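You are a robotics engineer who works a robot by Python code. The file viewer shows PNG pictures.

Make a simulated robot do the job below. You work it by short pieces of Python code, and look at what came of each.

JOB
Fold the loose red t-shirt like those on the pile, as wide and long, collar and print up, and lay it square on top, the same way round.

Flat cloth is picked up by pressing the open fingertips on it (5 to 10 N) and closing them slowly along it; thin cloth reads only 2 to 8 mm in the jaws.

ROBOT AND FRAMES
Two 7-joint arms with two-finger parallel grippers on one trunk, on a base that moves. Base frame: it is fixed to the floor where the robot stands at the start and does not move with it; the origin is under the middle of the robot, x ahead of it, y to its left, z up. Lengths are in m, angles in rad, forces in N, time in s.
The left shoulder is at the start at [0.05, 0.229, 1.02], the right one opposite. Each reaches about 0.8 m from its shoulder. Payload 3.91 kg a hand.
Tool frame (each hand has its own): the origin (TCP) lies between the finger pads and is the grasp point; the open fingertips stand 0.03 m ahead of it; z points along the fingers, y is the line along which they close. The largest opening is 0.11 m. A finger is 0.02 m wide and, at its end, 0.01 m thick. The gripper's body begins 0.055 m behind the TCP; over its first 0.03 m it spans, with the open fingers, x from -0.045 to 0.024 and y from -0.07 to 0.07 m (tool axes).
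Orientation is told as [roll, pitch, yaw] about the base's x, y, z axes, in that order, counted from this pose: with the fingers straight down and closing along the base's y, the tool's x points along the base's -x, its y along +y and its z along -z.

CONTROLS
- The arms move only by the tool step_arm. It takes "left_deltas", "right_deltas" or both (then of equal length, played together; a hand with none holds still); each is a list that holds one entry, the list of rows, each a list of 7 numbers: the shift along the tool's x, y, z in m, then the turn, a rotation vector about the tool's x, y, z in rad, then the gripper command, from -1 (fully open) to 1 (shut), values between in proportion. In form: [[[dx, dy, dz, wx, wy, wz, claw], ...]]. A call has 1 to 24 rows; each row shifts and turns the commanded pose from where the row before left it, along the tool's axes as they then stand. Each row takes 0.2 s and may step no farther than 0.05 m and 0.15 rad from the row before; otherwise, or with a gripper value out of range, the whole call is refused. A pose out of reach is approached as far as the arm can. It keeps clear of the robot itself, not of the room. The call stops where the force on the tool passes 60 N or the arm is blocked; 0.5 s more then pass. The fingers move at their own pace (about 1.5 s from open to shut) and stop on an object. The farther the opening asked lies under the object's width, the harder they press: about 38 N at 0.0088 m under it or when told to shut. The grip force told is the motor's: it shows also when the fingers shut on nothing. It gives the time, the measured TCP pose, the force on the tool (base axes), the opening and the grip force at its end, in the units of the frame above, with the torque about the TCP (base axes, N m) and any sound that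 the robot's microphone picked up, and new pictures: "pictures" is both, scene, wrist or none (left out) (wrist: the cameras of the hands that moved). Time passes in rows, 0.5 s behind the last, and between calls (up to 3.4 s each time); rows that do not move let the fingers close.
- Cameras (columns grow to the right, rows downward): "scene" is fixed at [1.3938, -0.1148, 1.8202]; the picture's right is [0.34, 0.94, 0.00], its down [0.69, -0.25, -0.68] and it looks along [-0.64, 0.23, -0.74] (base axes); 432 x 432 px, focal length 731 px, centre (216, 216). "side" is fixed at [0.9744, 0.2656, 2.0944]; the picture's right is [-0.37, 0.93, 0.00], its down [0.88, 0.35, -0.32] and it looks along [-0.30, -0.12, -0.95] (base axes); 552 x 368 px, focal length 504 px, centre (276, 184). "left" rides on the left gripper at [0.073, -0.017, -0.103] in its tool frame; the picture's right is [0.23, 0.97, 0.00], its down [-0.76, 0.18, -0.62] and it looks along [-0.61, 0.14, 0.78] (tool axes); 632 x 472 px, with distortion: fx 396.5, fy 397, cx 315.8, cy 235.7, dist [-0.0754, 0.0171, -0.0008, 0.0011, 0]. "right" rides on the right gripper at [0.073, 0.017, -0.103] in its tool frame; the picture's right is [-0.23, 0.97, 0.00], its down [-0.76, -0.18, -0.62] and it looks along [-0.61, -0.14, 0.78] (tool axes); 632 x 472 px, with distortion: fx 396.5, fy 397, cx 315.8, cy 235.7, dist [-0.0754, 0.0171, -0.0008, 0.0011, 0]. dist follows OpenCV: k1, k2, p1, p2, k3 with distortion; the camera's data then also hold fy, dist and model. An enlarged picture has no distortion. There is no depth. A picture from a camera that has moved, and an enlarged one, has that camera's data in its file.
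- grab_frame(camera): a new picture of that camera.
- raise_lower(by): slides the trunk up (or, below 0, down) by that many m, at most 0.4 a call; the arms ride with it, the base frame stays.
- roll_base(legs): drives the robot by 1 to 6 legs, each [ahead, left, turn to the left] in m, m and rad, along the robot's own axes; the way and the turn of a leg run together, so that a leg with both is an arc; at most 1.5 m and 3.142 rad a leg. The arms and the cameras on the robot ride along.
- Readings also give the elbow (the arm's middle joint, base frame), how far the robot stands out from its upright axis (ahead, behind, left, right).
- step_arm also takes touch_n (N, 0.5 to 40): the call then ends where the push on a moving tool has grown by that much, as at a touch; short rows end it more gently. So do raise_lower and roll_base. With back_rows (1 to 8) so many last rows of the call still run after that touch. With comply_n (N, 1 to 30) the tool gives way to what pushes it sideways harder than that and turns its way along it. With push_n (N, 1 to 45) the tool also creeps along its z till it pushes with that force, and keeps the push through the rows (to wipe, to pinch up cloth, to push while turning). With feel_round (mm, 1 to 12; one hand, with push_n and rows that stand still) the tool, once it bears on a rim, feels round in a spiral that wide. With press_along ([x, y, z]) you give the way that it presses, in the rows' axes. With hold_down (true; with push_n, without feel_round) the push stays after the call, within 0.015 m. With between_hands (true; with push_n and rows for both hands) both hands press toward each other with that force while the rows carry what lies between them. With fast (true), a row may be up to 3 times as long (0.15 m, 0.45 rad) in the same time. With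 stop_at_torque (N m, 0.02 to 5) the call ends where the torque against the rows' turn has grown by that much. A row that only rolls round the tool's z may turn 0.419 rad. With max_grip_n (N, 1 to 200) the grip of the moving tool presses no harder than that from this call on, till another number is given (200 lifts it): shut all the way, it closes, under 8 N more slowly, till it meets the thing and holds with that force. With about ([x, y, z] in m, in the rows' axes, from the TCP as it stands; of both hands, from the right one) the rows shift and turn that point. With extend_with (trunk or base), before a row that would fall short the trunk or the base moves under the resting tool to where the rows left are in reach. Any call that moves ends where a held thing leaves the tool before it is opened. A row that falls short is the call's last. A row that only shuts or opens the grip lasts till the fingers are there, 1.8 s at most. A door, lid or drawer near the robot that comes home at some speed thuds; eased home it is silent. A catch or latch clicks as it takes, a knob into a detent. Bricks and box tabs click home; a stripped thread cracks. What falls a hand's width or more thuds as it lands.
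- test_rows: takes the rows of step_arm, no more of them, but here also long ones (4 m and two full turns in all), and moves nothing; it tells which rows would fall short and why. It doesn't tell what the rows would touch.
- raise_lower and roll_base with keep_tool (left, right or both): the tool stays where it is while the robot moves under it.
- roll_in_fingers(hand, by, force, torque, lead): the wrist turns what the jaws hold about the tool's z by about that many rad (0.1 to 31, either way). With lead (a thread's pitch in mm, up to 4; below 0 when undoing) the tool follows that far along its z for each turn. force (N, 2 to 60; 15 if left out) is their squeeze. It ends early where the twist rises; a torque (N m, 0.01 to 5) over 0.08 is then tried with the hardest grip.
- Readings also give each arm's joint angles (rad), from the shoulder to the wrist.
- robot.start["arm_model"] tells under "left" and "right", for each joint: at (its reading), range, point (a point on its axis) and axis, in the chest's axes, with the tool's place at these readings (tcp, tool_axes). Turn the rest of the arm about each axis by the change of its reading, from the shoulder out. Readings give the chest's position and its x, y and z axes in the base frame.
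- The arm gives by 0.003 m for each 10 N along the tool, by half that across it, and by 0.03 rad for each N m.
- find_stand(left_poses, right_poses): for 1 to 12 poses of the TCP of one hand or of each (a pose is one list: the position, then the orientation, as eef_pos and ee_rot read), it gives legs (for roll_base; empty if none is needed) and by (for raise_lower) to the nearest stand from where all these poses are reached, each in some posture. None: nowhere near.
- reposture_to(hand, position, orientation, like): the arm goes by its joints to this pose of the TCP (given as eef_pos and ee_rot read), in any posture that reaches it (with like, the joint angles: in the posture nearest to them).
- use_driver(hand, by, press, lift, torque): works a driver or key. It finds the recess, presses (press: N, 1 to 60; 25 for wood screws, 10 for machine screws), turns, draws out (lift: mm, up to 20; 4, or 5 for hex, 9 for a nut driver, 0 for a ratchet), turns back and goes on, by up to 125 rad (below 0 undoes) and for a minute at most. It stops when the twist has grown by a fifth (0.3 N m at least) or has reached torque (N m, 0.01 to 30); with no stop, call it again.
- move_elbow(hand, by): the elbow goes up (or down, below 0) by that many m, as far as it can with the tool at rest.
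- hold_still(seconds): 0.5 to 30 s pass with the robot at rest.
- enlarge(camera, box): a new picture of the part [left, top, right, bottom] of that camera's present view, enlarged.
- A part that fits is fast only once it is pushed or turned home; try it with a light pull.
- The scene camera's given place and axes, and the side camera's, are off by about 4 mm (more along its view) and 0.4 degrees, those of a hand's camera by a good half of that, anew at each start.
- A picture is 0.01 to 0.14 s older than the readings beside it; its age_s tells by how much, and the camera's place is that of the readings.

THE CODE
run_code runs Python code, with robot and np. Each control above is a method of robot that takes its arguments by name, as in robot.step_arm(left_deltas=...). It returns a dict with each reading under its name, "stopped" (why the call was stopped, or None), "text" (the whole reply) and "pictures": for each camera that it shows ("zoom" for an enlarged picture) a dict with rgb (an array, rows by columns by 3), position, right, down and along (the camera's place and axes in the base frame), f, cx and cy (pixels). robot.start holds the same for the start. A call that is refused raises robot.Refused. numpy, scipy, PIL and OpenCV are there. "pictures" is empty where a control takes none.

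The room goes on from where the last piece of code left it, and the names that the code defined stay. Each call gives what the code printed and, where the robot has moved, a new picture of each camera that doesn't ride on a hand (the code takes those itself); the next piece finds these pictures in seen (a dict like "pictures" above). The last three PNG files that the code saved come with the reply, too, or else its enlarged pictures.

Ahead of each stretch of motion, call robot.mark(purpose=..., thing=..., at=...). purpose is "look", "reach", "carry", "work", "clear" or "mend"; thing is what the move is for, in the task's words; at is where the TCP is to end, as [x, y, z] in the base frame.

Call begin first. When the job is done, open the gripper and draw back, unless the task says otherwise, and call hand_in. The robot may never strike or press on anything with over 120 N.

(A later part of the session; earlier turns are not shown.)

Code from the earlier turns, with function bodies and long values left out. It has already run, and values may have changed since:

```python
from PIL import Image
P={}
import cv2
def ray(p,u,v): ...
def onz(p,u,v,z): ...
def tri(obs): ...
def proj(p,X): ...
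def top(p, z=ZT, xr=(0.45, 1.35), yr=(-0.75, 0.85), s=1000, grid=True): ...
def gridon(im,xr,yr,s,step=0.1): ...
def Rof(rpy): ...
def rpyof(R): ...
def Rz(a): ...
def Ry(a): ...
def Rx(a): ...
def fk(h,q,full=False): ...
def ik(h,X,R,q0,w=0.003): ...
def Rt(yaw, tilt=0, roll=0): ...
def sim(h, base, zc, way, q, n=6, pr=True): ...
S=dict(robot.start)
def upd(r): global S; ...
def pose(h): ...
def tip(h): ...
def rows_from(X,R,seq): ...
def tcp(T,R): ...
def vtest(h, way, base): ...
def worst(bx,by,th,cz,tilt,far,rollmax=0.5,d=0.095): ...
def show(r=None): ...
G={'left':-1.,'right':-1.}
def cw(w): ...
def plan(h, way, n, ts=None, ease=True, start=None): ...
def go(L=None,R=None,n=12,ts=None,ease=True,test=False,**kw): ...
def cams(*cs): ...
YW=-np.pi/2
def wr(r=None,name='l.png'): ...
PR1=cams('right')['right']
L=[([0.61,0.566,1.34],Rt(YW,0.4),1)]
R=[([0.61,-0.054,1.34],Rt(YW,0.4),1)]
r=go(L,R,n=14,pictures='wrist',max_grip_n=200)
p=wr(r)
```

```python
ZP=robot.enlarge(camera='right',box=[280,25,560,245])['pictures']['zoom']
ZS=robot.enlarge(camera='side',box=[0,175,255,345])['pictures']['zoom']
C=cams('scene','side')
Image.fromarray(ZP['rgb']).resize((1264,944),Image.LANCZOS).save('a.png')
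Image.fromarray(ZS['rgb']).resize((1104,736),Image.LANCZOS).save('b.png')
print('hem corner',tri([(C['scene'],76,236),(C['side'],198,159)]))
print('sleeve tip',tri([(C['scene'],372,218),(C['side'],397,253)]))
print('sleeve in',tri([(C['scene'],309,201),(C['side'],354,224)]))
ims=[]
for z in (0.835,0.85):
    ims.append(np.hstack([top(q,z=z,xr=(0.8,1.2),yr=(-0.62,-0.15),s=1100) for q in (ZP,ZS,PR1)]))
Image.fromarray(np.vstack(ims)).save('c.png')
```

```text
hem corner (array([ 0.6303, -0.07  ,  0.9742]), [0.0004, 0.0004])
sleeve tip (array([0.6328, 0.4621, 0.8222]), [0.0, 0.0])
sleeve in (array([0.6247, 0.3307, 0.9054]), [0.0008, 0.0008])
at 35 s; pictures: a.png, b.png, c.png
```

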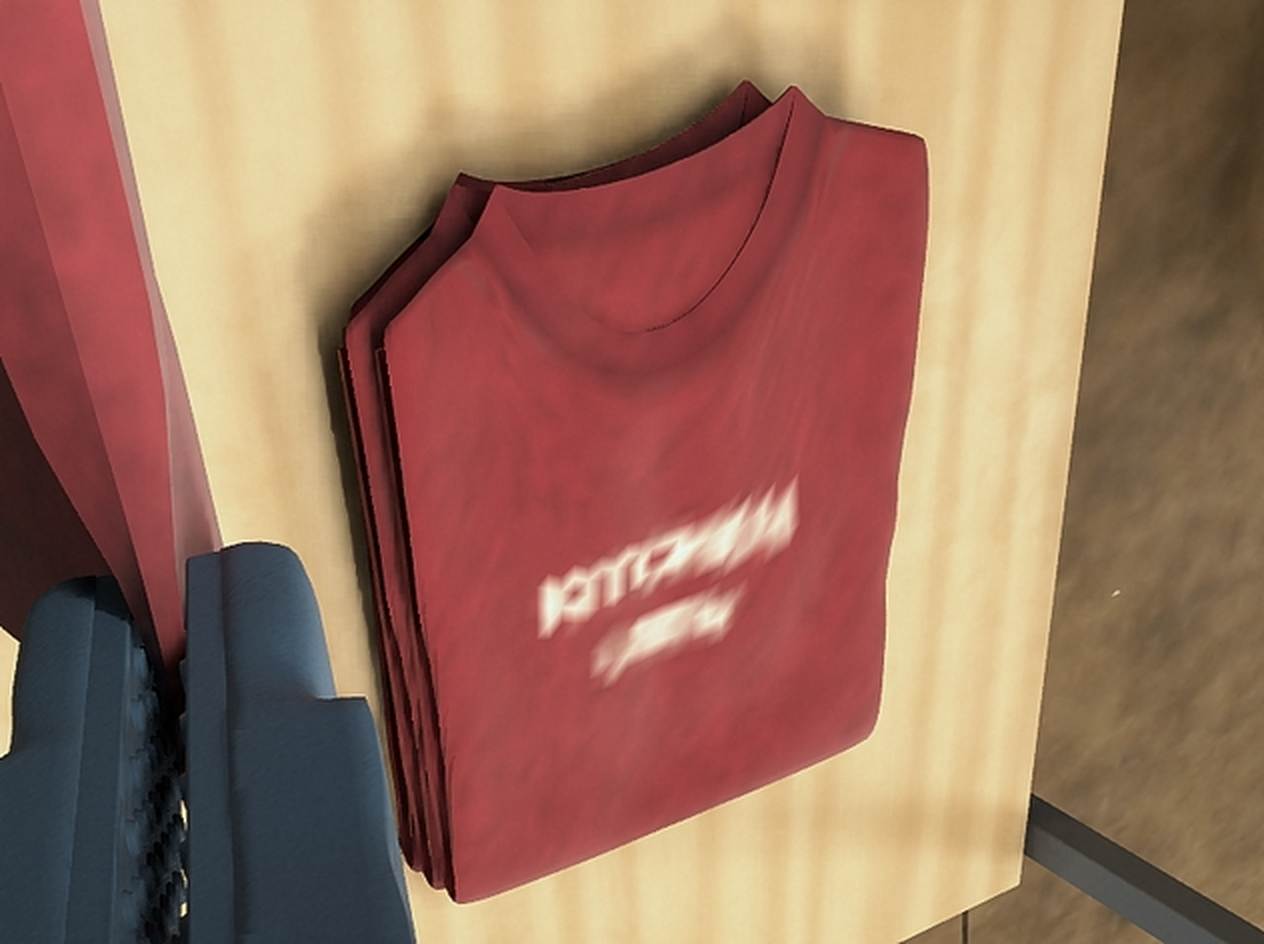

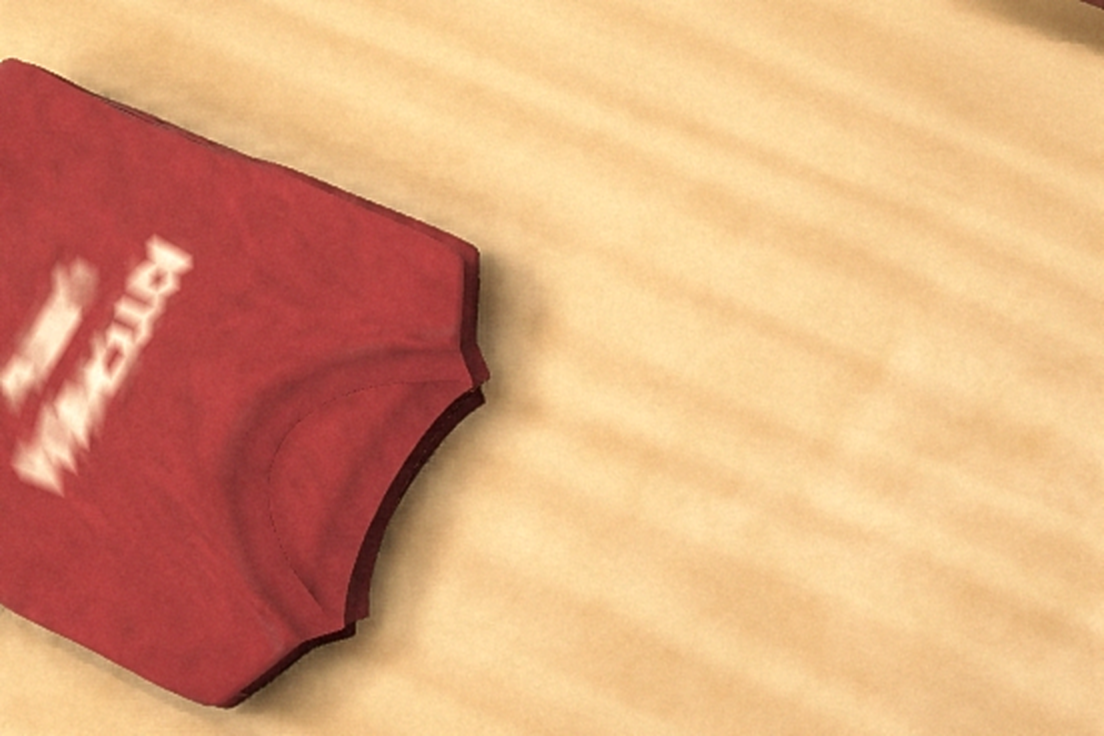

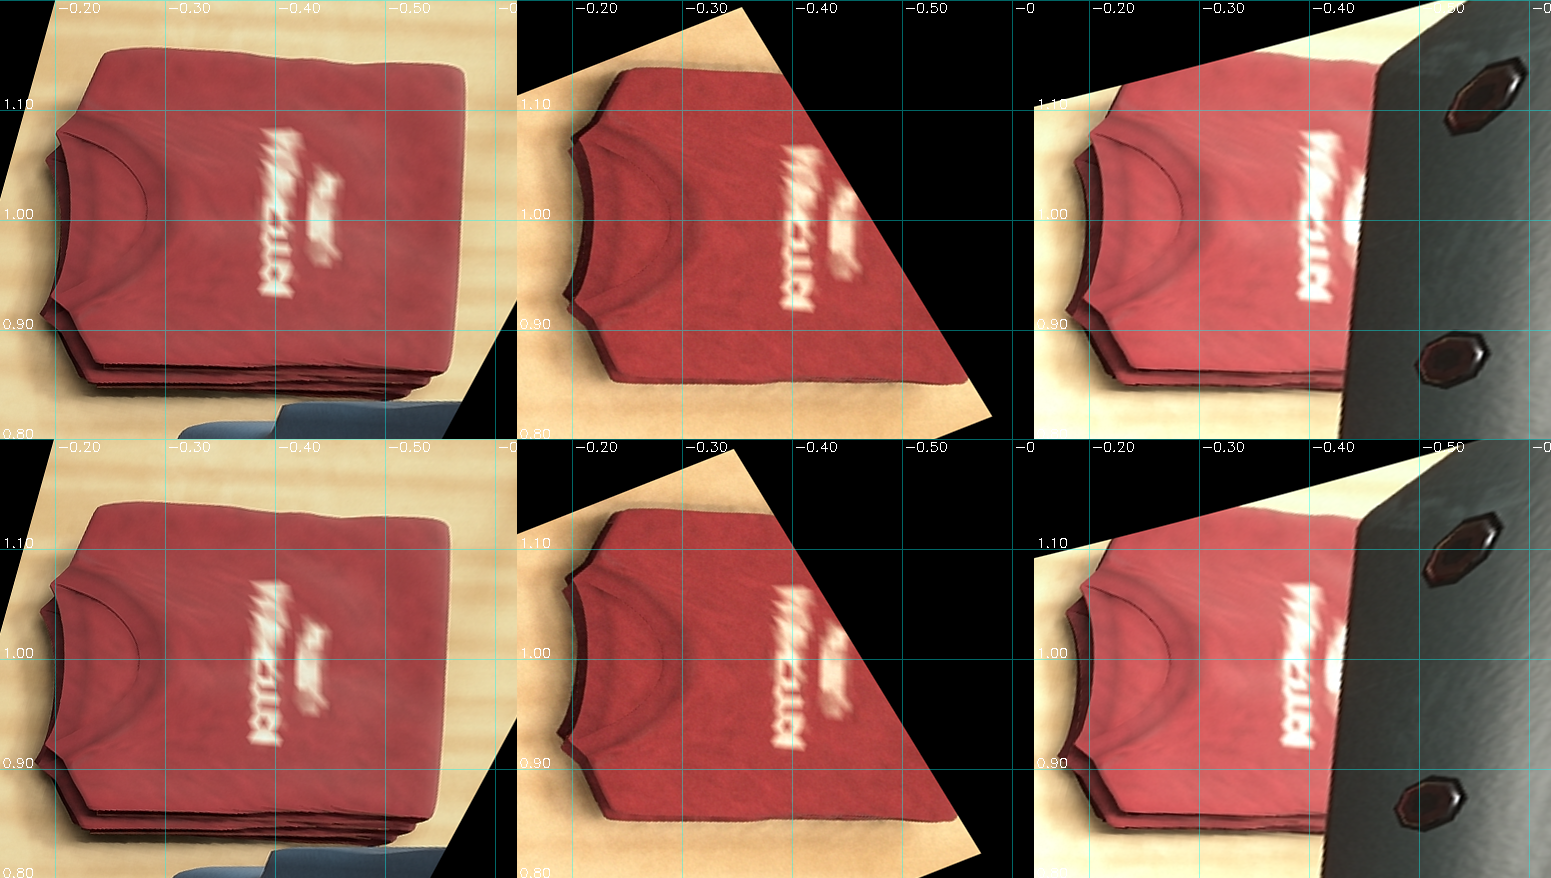

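```python
from scipy.optimize import minimize
def ony(p,u,v,y):
    o,d=ray(p,u,v); return o+d*(y-o[1])/d[1]
edge=np.array([ony(P['side'],u,v,-0.07) for u,v in [(170,266),(174,257),(177,249),(178,240),(177.5,228),(175,212),(172,197)]]);print(edge[:,[0,2]])
def chain(path,L,c,mu,th0=None,N=36,fr=None):
    ds=L/N;B=c**3;th=np.full(N,-np.pi/2)+1e-3 if th0 is None else th0.copy();K=3e4
    def xz(th,p): return p[0]+np.cumsum(np.cos(th))*ds,p[1]+np.cumsum(np.sin(th))*ds
    xp,zp=xz(th,path[0]);Nn=np.zeros(N);out=[]
    for p in path:
        for it in range(2):
            def E(t):
                x,z=xz(t,p);pen=np.minimum(z,0);dx=x-xp;sq=np.sqrt(dx*dx+2e-4**2);d=np.diff(t)
                e=B/(2*ds)*(d@d)+ds*z.sum()+0.5*K*ds*(pen@pen)*0.1+(mu*Nn*sq).sum()
                gx=mu*Nn*dx/sq;gz=ds+K*ds*pen*0.1
                g=ds*(-np.sin(t)*np.cumsum(gx[::-1])[::-1]+np.cos(t)*np.cumsum(gz[::-1])[::-1])
                g[:-1]-=B/ds*d;g[1:]+=B/ds*d
                return e*1e3,g*1e3
            th=minimize(E,th,jac=True,method='L-BFGS-B',options=dict(maxiter=400)).x
            x,z=xz(th,p);Nn=0.5*Nn+0.5*(-K*ds*np.minimum(z,0)*0.1)
        xp=x;out.append((x,z,th))
    return out
def dense(pts,step=0.005):
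    o=[np.array(pts[0],float)]
    for a,b in zip(pts[:-1],pts[1:]):
        a=np.array(a,float);b=np.array(b,float);n=max(1,int(np.linalg.norm(b-a)/step));o+=[a+(b-a)*k/n for k in range(1,n+1)]
    return o
for c in (0.015,0.025,0.035):
  for mu in (0.3,0.6):
    o=chain(dense([(0.763,0.003),(0.745,0.112),(0.745,0.311)]),0.366,c,mu,th0=np.zeros(36));x,z,_=o[-1]
    print(c,mu,'end',round(x[-1],3),'x at h',np.interp([0.01,0.03,0.06,0.12],z[::-1],x[::-1]))
```

```text
[[0.8717 0.7883]
 [0.8467 0.7898]
 [0.8255 0.7963]
 [0.8068 0.8254]
 [0.7868 0.8782]
 [0.7663 0.9569]
 [0.7504 1.0276]]
0.015 0.3 end 0.843 x at h [0.7864 0.7746 0.7664 0.7578]
0.015 0.6 end 0.857 x at h [0.8041 0.7892 0.7777 0.7648]
0.025 0.3 end 0.847 x at h [0.7926 0.7769 0.7669 0.7578]
0.025 0.6 end 0.86 x at h [0.8092 0.7914 0.7784 0.7649]
0.035 0.3 end 0.852 x at h [0.8017 0.7821 0.769  0.7581]
0.035 0.6 end 0.865 x at h [0.8189 0.7969 0.7809 0.7657]
at 35 s; pictures: none, as the robot has not moved
```

```python
import time
def draw(outs,name='a.png'):
    im=np.full((620*len(outs)//len(outs),800*len(outs),3),255,np.uint8)
    for j,(o,pp) in enumerate(outs):
        for k in list(range(0,len(o),10))+[len(o)-1]:
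            x,z,_=o[k];x=np.r_[pp[k][0],x];z=np.r_[pp[k][1],z]
            col=(int(255*k/len(o)),0,int(255-255*k/len(o)))
            cv2.polylines(im,[np.stack([(x-0.5)*1100+800*j,600-z*1100],1).astype(np.int32)],False,col,1,cv2.LINE_AA)
    Image.fromarray(im).save(name)
t0=time.time();outs=[]
for hrev in (0.265,0.24):
  for c,mu in((0.022,0.7),(0.033,0.7)):
    pts=[(0.61,0.537),(0.65,0.51),(0.70,0.475),(0.77,0.39),(0.84,0.345),(0.94,hrev),(0.88,0.22),(0.77,0.115),(0.67,0.02)]
    pp=dense(pts);o=chain(pp,0.37,c,mu)
    def at(p): 
        k=int(np.argmin([np.linalg.norm(q-p) for q in pp]));x,z,_=o[k];return 'xe %.3f xmax %.3f s %.3f'%(x[-1],x.max(),0.03+(np.argmax(x)+1)*0.37/36)
    print(hrev,c,[at(np.array(p)) for p in pts[5:]]);outs.append((o,pp))
draw(outs[:2]);print(time.time()-t0)
```

```text
0.265 0.022 ['xe 0.801 xmax 0.940 s 0.040', 'xe 0.800 xmax 0.943 s 0.246', 'xe 0.800 xmax 0.916 s 0.277', 'xe 0.800 xmax 0.911 s 0.287']
0.265 0.033 ['xe 0.800 xmax 0.940 s 0.040', 'xe 0.800 xmax 0.947 s 0.236', 'xe 0.799 xmax 0.911 s 0.277', 'xe 0.799 xmax 0.907 s 0.287']
0.24 0.022 ['xe 0.800 xmax 0.945 s 0.225', 'xe 0.800 xmax 0.943 s 0.246', 'xe 0.800 xmax 0.916 s 0.277', 'xe 0.799 xmax 0.910 s 0.287']
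0.24 0.033 ['xe 0.800 xmax 0.950 s 0.205', 'xe 0.799 xmax 0.947 s 0.236', 'xe 0.799 xmax 0.911 s 0.277', 'xe 0.798 xmax 0.906 s 0.287']
1.6041898727416992
at 35 s; pictures: a.png
```

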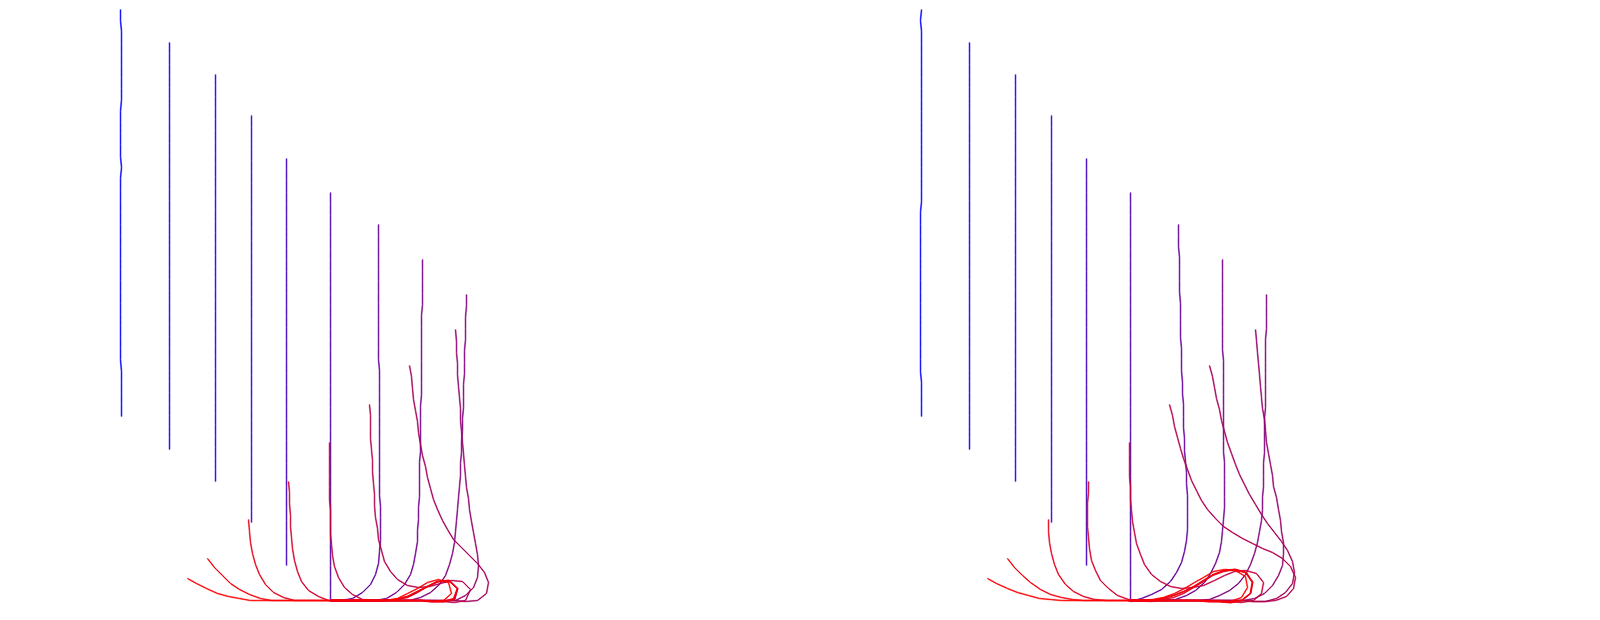

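```python
ZT=0.803
pts=[(0.635,0.517,0.4),(0.69,0.477,0.42),(0.775,0.39,0.47),(0.845,0.345,0.52),(0.94,0.255,0.58)]
L=[([x,0.566,ZT+h],Rt(YW,t),1) for x,h,t in pts];R=[([x,-0.054,ZT+h],Rt(YW,t),1) for x,h,t in pts]
go(L,R,n=24,test=True)
```

```text
left_deltas 0.0199935729795556 0.011921059440558402
right_deltas 0.020000232642025266 0.01192524423813367
every row is in reach
at 35 s; pictures: scene, side
```

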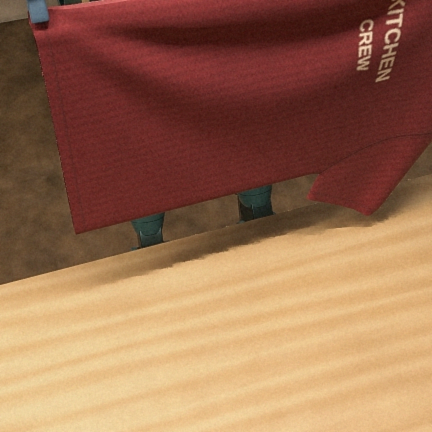

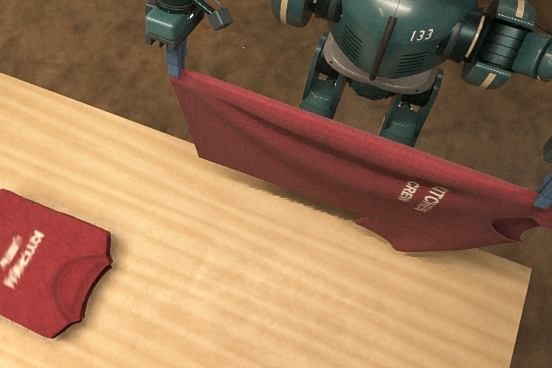

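```python
robot.mark(purpose='work',thing='loose red t-shirt',at=tcp(L[-1][0],L[-1][1]).tolist())
r=go(L,R,n=24,pictures='wrist');p=wr(r)
C=cams('scene','side')
Image.fromarray(top(C['side'],z=ZT,xr=(0.5,1.1),yr=(-0.25,0.8),s=1200)).save('a.png')
```

```text
left tip [0.9416 0.5671 1.0594] rot [0.578, 0.006, -1.571] F [0.0, -1.6, -0.4] w 0.0046 g 38.2 q [1.702, 0.562, -1.784, 0.866, 1.557, -0.983, -1.227] el [0.5279, 0.632, 1.2519]
right tip [ 0.9419 -0.0532  1.059 ] rot [0.579, 0.002, -1.571] F [0.3, 1.8, -0.3] w 0.0033 g 34.7 q [1.799, 0.545, -2.019, 0.894, -1.408, 0.894, -1.203] el [0.5291, -0.1202, 1.2741]
t 40.4 base [0.2107, 0.2542, 0.005] chest [0.2087, 0.2528, 1.2201]
at 42 s; pictures: scene, side, l.png, a.png
```

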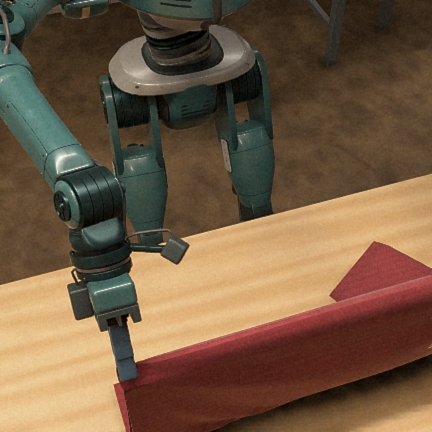

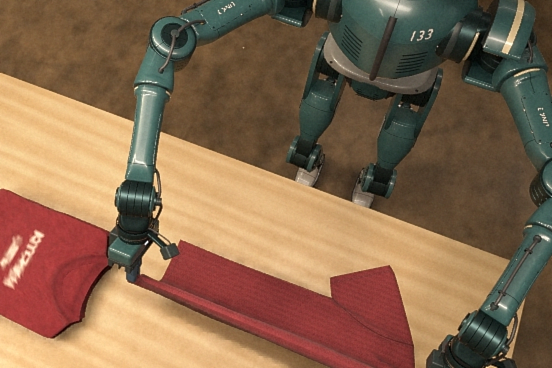

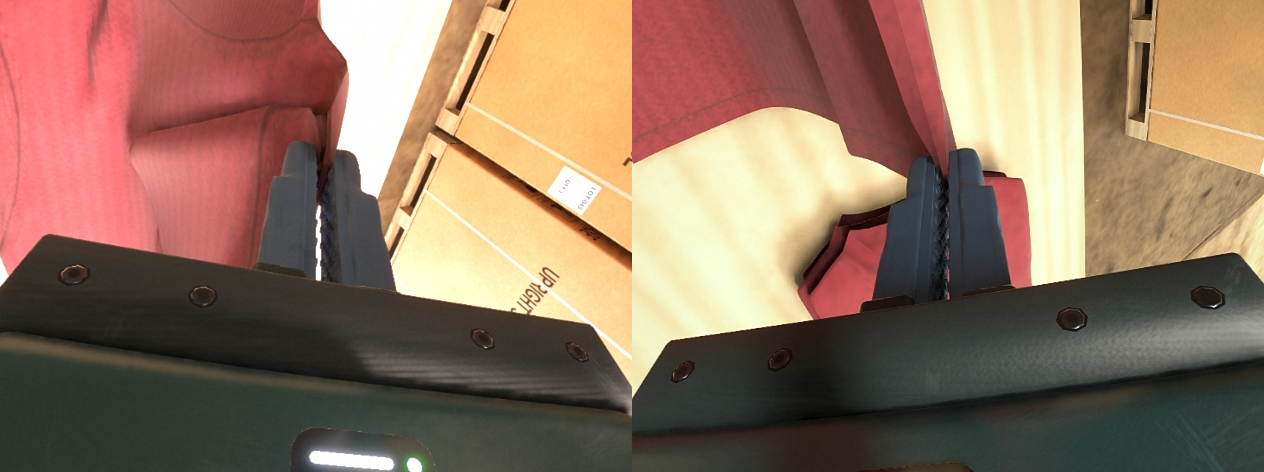

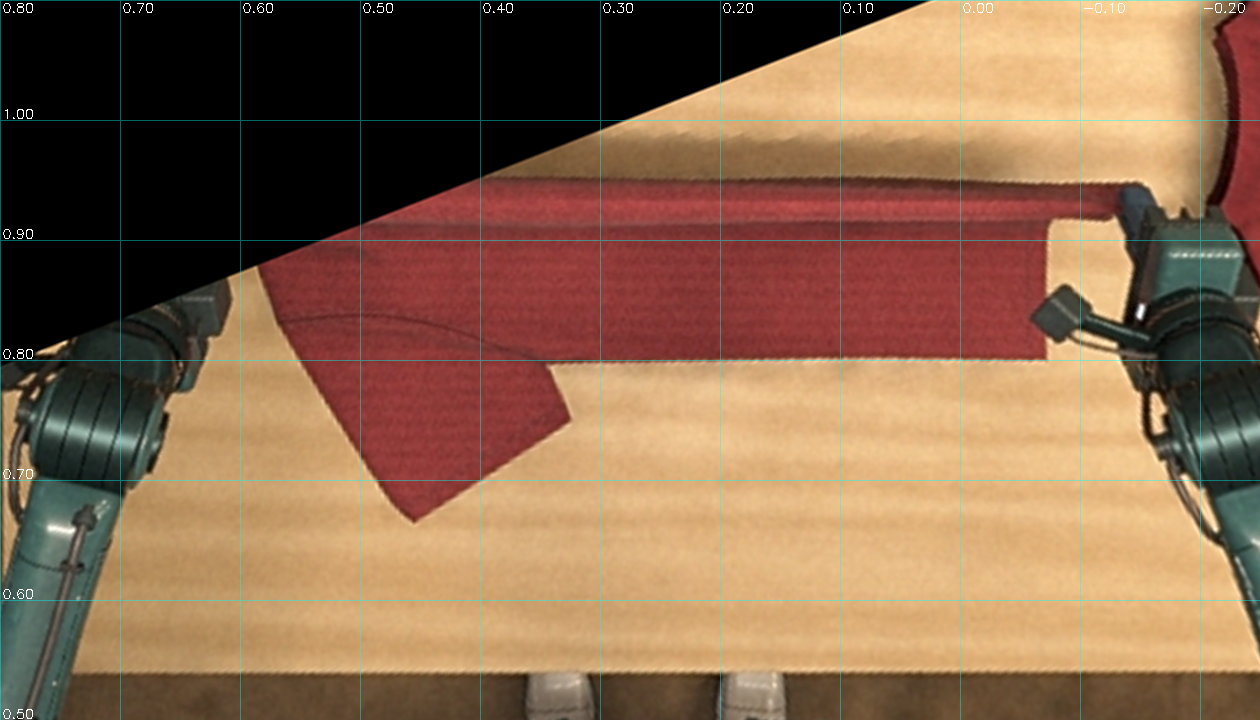

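```python
pts=[(0.895,0.228,0.58),(0.835,0.17,0.58),(0.775,0.108,0.6),(0.725,0.072,0.62),(0.69,0.045,0.62)]
L=[([x,0.566,ZT+h],Rt(YW,t),1) for x,h,t in pts];R=[([x,-0.054,ZT+h],Rt(YW,t),1) for x,h,t in pts]
kw=dict(left_deltas=[plan('left',L,24)],right_deltas=[plan('right',R,24)])
t=robot.test_rows(**kw)['text'];print(t)
if t.startswith('every'):
    robot.mark(purpose='work',thing='loose red t-shirt',at=tcp(L[-1][0],L[-1][1]).tolist())
    r=go(L,R,n=24,pictures='wrist');p=wr(r)
    C=cams('scene','side')
    Image.fromarray(top(C['side'],z=ZT+0.01,xr=(0.5,1.1),yr=(-0.25,0.8),s=1200)).save('a.png')
```

```text
every row is in reach
left tip [0.6909 0.5652 0.847 ] rot [0.62, -0.005, -1.567] F [0.2, -1.3, -0.2] w 0.0046 g 38.3 q [1.4, 1.147, -2.044, 1.965, 0.494, -0.768, -0.164] el [0.396, 0.758, 1.187]
right tip [ 0.6916 -0.0534  0.8467] rot [0.625, 0.0, -1.573] F [0.4, 1.3, 0.2] w 0.0033 g 34.6 q [1.445, 1.131, -2.108, 1.977, -2.677, 0.777, -0.108] el [0.406, -0.2481, 1.1911]
t 46.8 base [0.2107, 0.2542, 0.005] chest [0.2085, 0.2528, 1.2199]
at 47 s; pictures: scene, side, l.png, a.png
```

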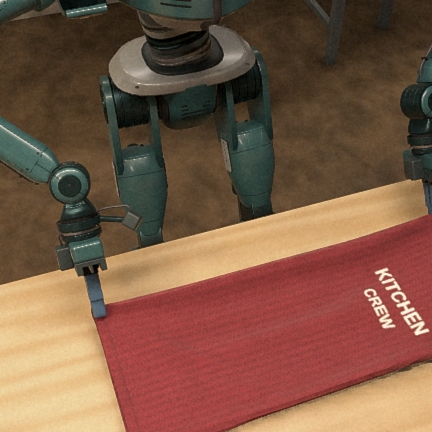

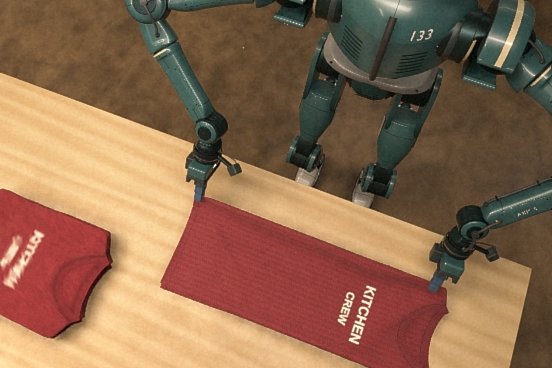

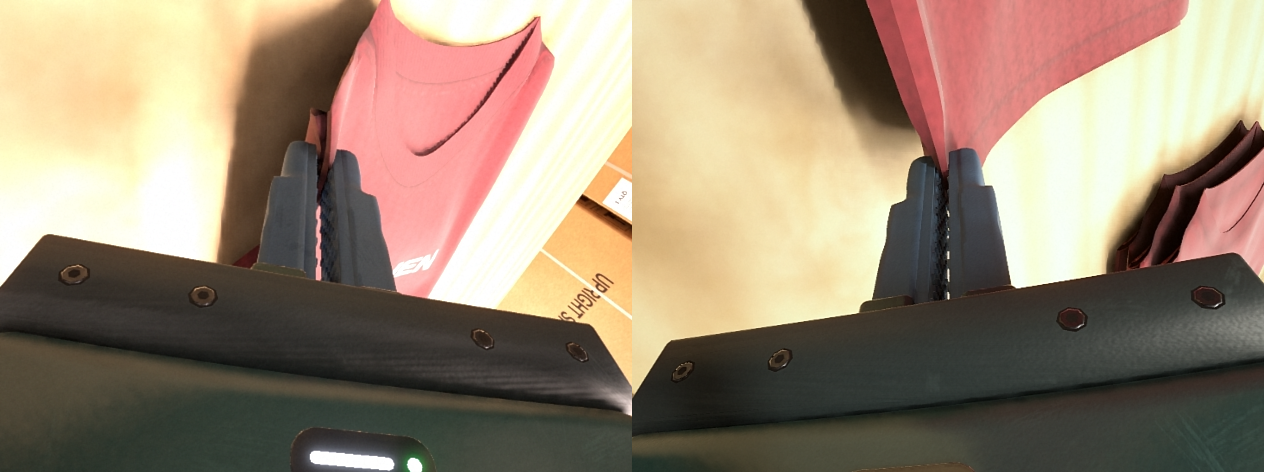

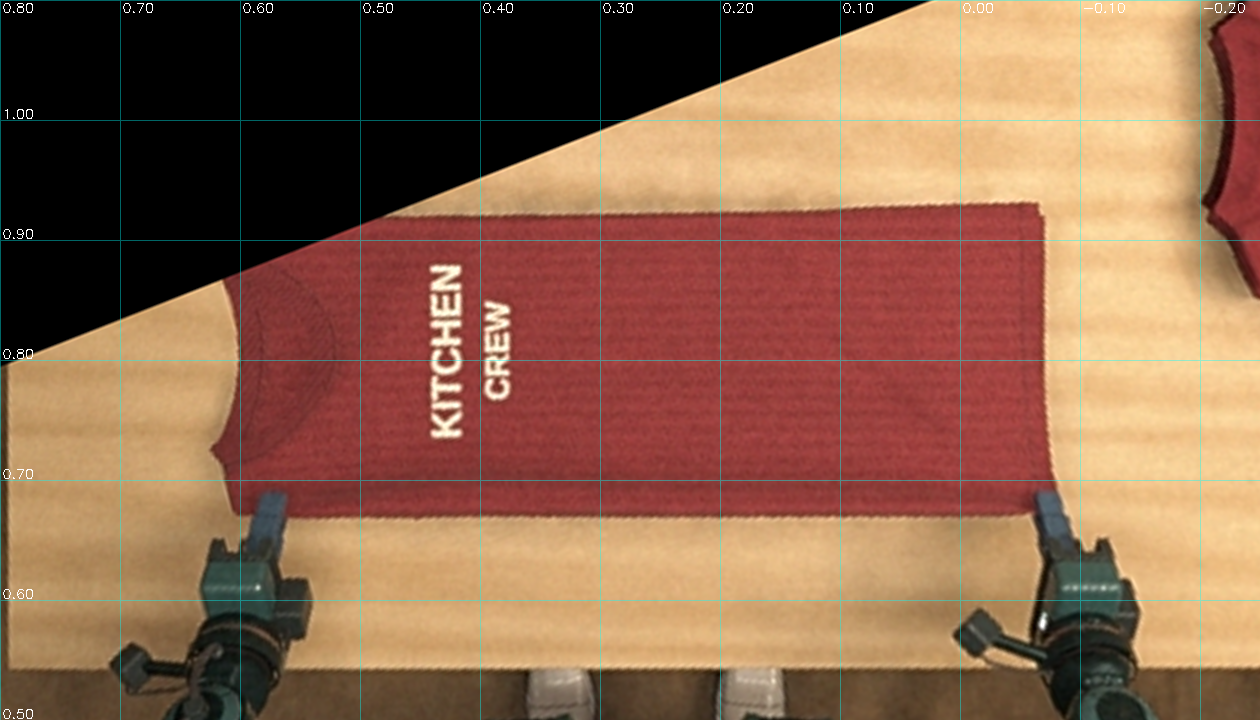

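```python
for tl in (0.72,0.66,0.62,0.55,0.5):
    pts=[(0.665,0.034,(0.62+tl)/2),(0.64,0.016,tl)]
    L=[([x,0.566,ZT+h],Rt(YW,t),1) for x,h,t in pts];R=[([x-0.002,-0.054,ZT+h],Rt(YW,t),1) for x,h,t in pts]
    t=robot.test_rows(left_deltas=[plan('left',L,8)],right_deltas=[plan('right',R,8)])['text'];print(tl,t)
    if t.startswith('every'):break
if t.startswith('every'):
    robot.mark(purpose='work',thing='loose red t-shirt',at=tcp(L[-1][0],L[-1][1]).tolist())
    r=go(L,R,n=8,pictures='wrist');p=wr(r)
    C=cams('scene','side')
    Image.fromarray(top(C['side'],z=ZT+0.005,xr=(0.5,1.1),yr=(-0.25,0.8),s=1200)).save('a.png')
```

```text
0.72 every row is in reach
left tip [0.6405 0.5662 0.8188] rot [0.721, -0.002, -1.569] F [0.3, -0.9, -0.1] w 0.0045 g 37.9 q [1.185, 1.222, -2.028, 2.072, 0.042, -0.808, 0.122] el [0.3662, 0.768, 1.1659]
right tip [ 0.6374 -0.0544  0.8183] rot [0.717, 0.002, -1.567] F [0.8, 1.0, 0.1] w 0.0034 g 34.4 q [-0.29, 0.447, 0.012, 2.087, -2.861, 1.054, -1.332] el [0.199, -0.1099, 0.9469]
t 50.9 base [0.2107, 0.2542, 0.005] chest [0.2084, 0.2529, 1.2201]
at 51 s; pictures: scene, side, l.png, a.png
```

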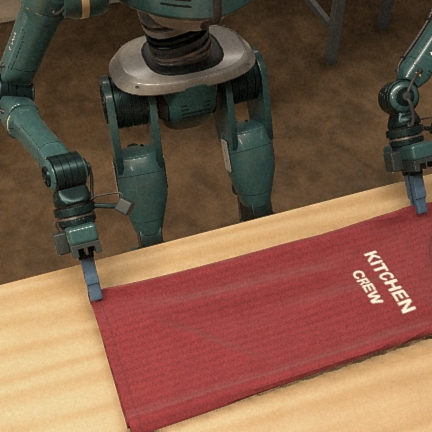

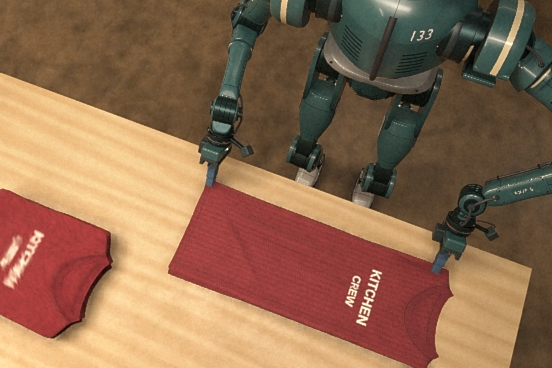

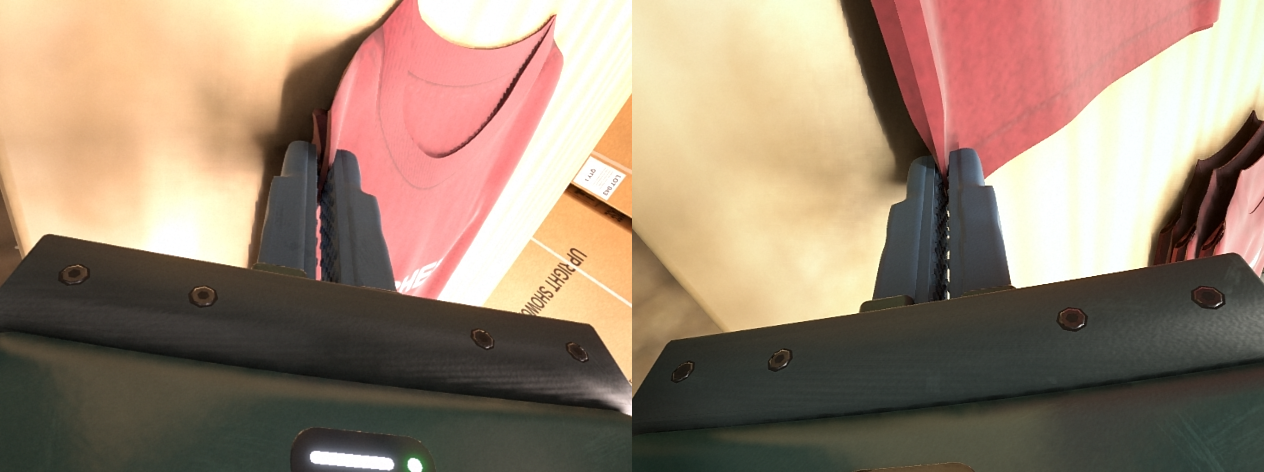

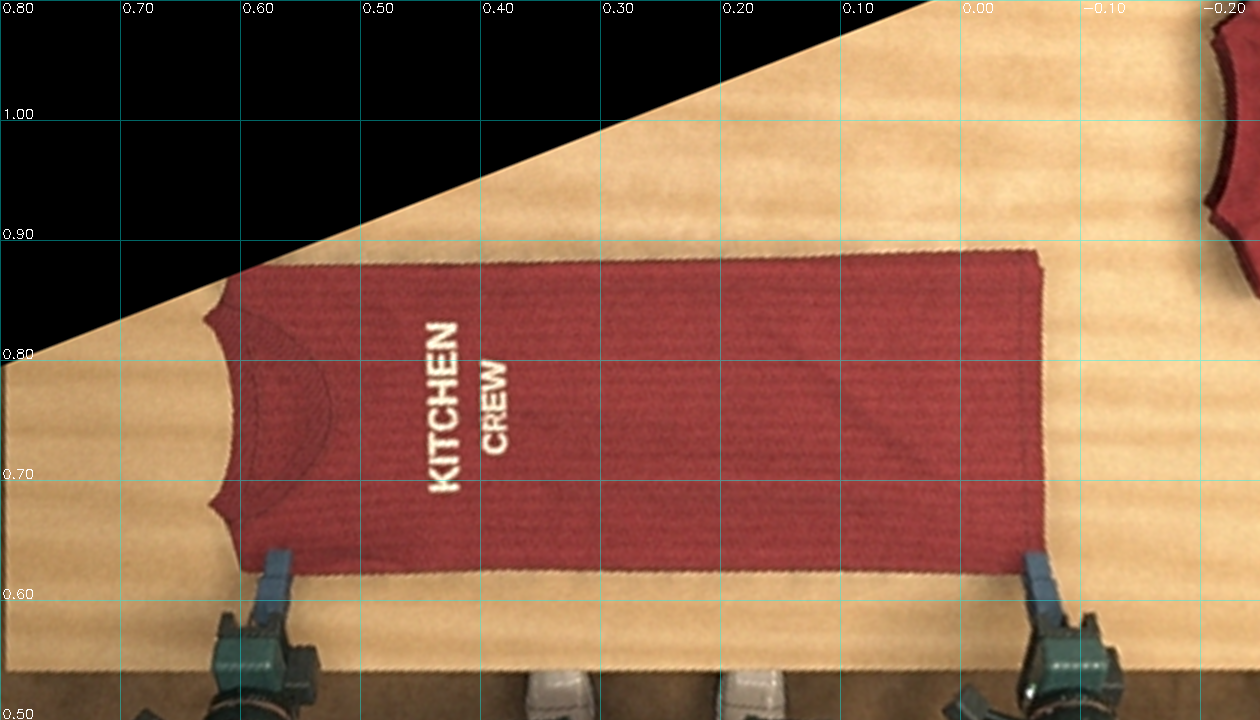

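```python
def marg(h,T,R,bx,by,th,cz):
    sg=1 if h=='left' else -1
    W=Rz(th).T@(np.array(T)-0.22*R[:,2]-[bx,by,cz])-[0.05,0.229*sg,0];W[1]*=sg
    D=np.linalg.norm(W)
    if D>0.607: return 0.60-D
    a=(0.311**2-0.3006**2+D*D)/(2*D);rr=np.sqrt(max(0.311**2-a*a,0));u=W/D
    ey=a*u[1]+rr*np.sqrt(1-u[1]**2)
    return min(0.60-D,ey+0.105)
def best(far,th,tilt,wps,bxx=0.385,d=0.09):
    res=[]
    for by in np.arange(-0.66,-0.05,0.02):
      for cz in (1.1,1.16,1.22,1.27):
        m=1
        for h in('left','right'):
            x=0.995+(d if h==far else -d)
            for y,z,rls in wps: m=min(m,max(marg(h,[x,y,z],RR[(tilt,rl)],bxx,by,th,cz) for rl in rls))
        res.append((m,by,cz))
    return tuple(np.round(max(res),3).tolist())
rls=(-0.6,-0.3,0,0.3,0.6,0.9)
RR={(t,rl):Rt(0,t,rl) for t in(0.35,0.52,0.7,0.85) for rl in rls}
full=[(-0.19,1.18,rls),(-0.36,1.02,rls),(-0.535,0.87,(0,0.3,0.6))]
s1=full[:2];s2=full[1:]
for nm,w in(('full',full),('s1',s1),('s2',s2),('end',full[2:])):
  for far,ths in(('right',(0,0.2,0.35)),('left',(0,-0.2,-0.35))):
    for th_ in ths: print(nm,far,th_,[best(far,th_,t,w) for t in(0.35,0.52,0.7,0.85)])
```

```text
full right 0 [(-0.014, -0.32, 1.22), (-0.006, -0.38, 1.27), (0.011, -0.38, 1.22), (0.017, -0.38, 1.16)]
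full right 0.2 [(-0.008, -0.36, 1.16), (0.001, -0.46, 1.27), (0.015, -0.46, 1.27), (0.022, -0.46, 1.22)]
full right 0.35 [(-0.007, -0.4, 1.16), (-0.0, -0.52, 1.27), (0.013, -0.5, 1.16), (0.021, -0.5, 1.16)]
full left 0 [(-0.015, -0.56, 1.16), (-0.008, -0.58, 1.16), (0.007, -0.48, 1.1), (0.016, -0.46, 1.1)]
full left -0.2 [(-0.008, -0.48, 1.1), (-0.0, -0.42, 1.1), (0.016, -0.4, 1.1), (0.019, -0.38, 1.1)]
full left -0.35 [(-0.007, -0.4, 1.16), (0.002, -0.36, 1.1), (0.012, -0.34, 1.1), (0.02, -0.34, 1.1)]
s1 right 0 [(0.024, -0.14, 1.27), (0.056, -0.14, 1.27), (0.084, -0.18, 1.27), (0.098, -0.2, 1.27)]
s1 right 0.2 [(0.059, -0.24, 1.27), (0.085, -0.26, 1.27), (0.105, -0.28, 1.27), (0.112, -0.3, 1.27)]
s1 right 0.35 [(0.073, -0.32, 1.27), (0.095, -0.32, 1.22), (0.115, -0.34, 1.27), (0.118, -0.36, 1.27)]
s1 left 0 [(0.017, -0.48, 1.27), (0.051, -0.46, 1.27), (0.077, -0.4, 1.22), (0.094, -0.38, 1.16)]
s1 left -0.2 [(0.055, -0.36, 1.27), (0.086, -0.34, 1.22), (0.103, -0.32, 1.22), (0.111, -0.28, 1.16)]
s1 left -0.35 [(0.075, -0.28, 1.22), (0.097, -0.26, 1.16), (0.113, -0.24, 1.16), (0.117, -0.22, 1.16)]
s2 right 0 [(0.015, -0.4, 1.16), (0.041, -0.42, 1.16), (0.061, -0.44, 1.1), (0.077, -0.44, 1.1)]
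s2 right 0.2 [(0.036, -0.5, 1.16), (0.058, -0.5, 1.1), (0.076, -0.52, 1.1), (0.088, -0.52, 1.1)]
s2 right 0.35 [(0.039, -0.58, 1.16), (0.062, -0.58, 1.16), (0.081, -0.58, 1.1), (0.09, -0.58, 1.1)]
s2 left 0 [(0.016, -0.66, 1.1), (0.04, -0.64, 1.1), (0.062, -0.6, 1.1), (0.07, -0.58, 1.1)]
s2 left -0.2 [(0.037, -0.56, 1.1), (0.06, -0.54, 1.1), (0.074, -0.52, 1.1), (0.08, -0.5, 1.1)]
s2 left -0.35 [(0.04, -0.48, 1.1), (0.061, -0.48, 1.16), (0.077, -0.46, 1.1), (0.086, -0.44, 1.1)]
end right 0 [(0.024, -0.4, 1.1), (0.054, -0.42, 1.1), (0.081, -0.44, 1.1), (0.098, -0.46, 1.1)]
end right 0.2 [(0.06, -0.52, 1.1), (0.086, -0.54, 1.1), (0.106, -0.54, 1.1), (0.12, -0.56, 1.1)]
end right 0.35 [(0.074, -0.6, 1.1), (0.098, -0.62, 1.1), (0.119, -0.62, 1.1), (0.131, -0.62, 1.1)]
end left 0 [(0.016, -0.66, 1.1), (0.048, -0.66, 1.1), (0.078, -0.66, 1.1), (0.097, -0.66, 1.1)]
end left -0.2 [(0.062, -0.66, 1.1), (0.09, -0.64, 1.1), (0.11, -0.62, 1.1), (0.123, -0.6, 1.1)]
end left -0.35 [(0.077, -0.58, 1.1), (0.102, -0.56, 1.1), (0.122, -0.54, 1.1), (0.131, -0.52, 1.1)]
at 51 s; pictures: none, as the robot has not moved
```

```python
g2=cw(0.022);g7=cw(0.07);TP=0.25
G['left']=G['right']=g2
L=[([0.61,0.566,0.838],Rt(YW,0.7),g2),([0.595,0.54,0.885],Rt(YW+0.15,0.6),g2),([0.572,0.267,0.88],Rt(0,TP),g7)]
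R=[([0.607,-0.054,0.838],Rt(YW,0.7),g2),([0.61,-0.035,0.885],Rt(YW-0.15,0.6),g2),([0.752,0.267,0.88],Rt(-np.pi,TP),g7)]
ts=[0,0.13,0.28,1]
kw=dict(left_deltas=[[[0,0,0,0,0,0,g2]]+plan('left',L,22,ts)],right_deltas=[[[0,0,0,0,0,0,g2]]+plan('right',R,22,ts)])
for k,v in kw.items(): v=np.array(v[0]);print(k,np.linalg.norm(v[:,:3],axis=1).max(),np.linalg.norm(v[:,3:6],axis=1).max())
print(robot.test_rows(**kw)['text'])
way=[([0.607,-0.054,0.838],Rt(YW,0.7),1.22),([0.61,-0.035,0.885],Rt(YW-0.15,0.6),1.22),([0.752,0.267,0.88],Rt(-np.pi,TP),1.22)]
sim('right',(0.21,0.254,0),1.22,way,np.array(S['right_joint angles']),n=10);
```

```text
left_deltas 0.025188917321655565 0.1011076077298863
right_deltas 0.034379623553541884 0.10110760772988629
every row is in reach
right [ 0.61 -0.05  0.84] e0.000 [-0.38  0.45  0.07  2.22 -2.84  1.12 -1.33] [ 0.17 -0.11  0.95]
right [ 0.61 -0.04  0.88] e0.000 [-0.21  0.43  0.05  2.32 -2.81  1.48 -1.16] [ 0.22 -0.1   0.94]
right [0.75 0.27 0.88] e0.000 [ 0.79 -0.09 -0.75  1.26 -2.84  1.72  0.75] [0.49 0.07 1.01]
at 51 s; pictures: scene, side
```

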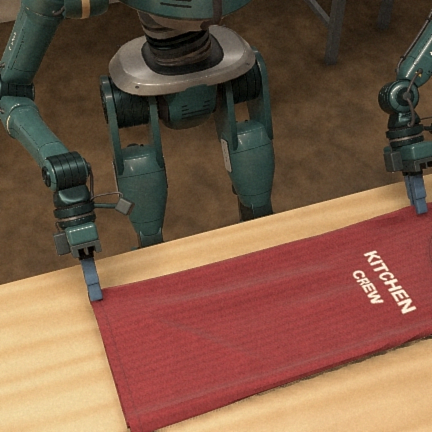

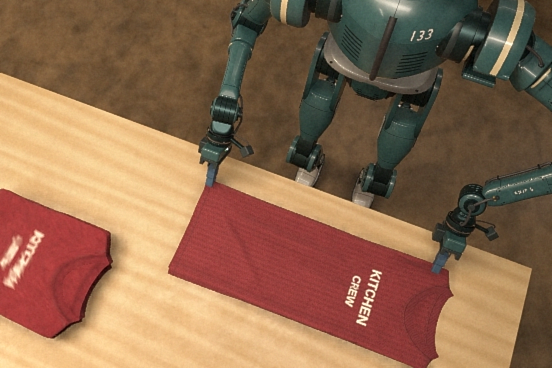

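```python
robot.mark(purpose='clear',thing='loose red t-shirt',at=tcp(L[1][0],L[1][1]).tolist())
r=robot.step_arm(left_deltas=[[[0,0,0,0,0,0,g2]]*2+plan('left',L[:2],8,[0,0.45,1])],right_deltas=[[[0,0,0,0,0,0,g2]]*2+plan('right',R[:2],8,[0,0.45,1])],pictures='wrist');show(r);wr(r)
C=cams('scene','side')
Image.fromarray(top(C['side'],z=ZT+0.003,xr=(0.5,1.1),yr=(-0.25,0.8),s=1200)).save('a.png')
Image.fromarray(C['scene']['rgb']).resize((1080,1080),Image.LANCZOS).save('b.png')
```

```text
left tip [0.594  0.5392 0.8846] rot [0.602, -0.081, -1.447] F [0.1, -0.3, 0.0] w 0.0215 g 0.0 q [1.311, 1.34, -1.969, 2.367, 0.374, -1.014, 0.031] el [0.3398, 0.7797, 1.1901]
right tip [ 0.6101 -0.0344  0.8857] rot [0.599, 0.085, -1.702] F [0.3, 0.2, 0.1] w 0.0224 g 0.0 q [-0.201, 0.367, 0.068, 2.325, -2.845, 1.504, -1.21] el [0.222, -0.0888, 0.933]
t 54.0 base [0.2106, 0.2542, 0.005] chest [0.2083, 0.2528, 1.2197]
at 54 s; pictures: scene, side, l.png, a.png, b.png
```

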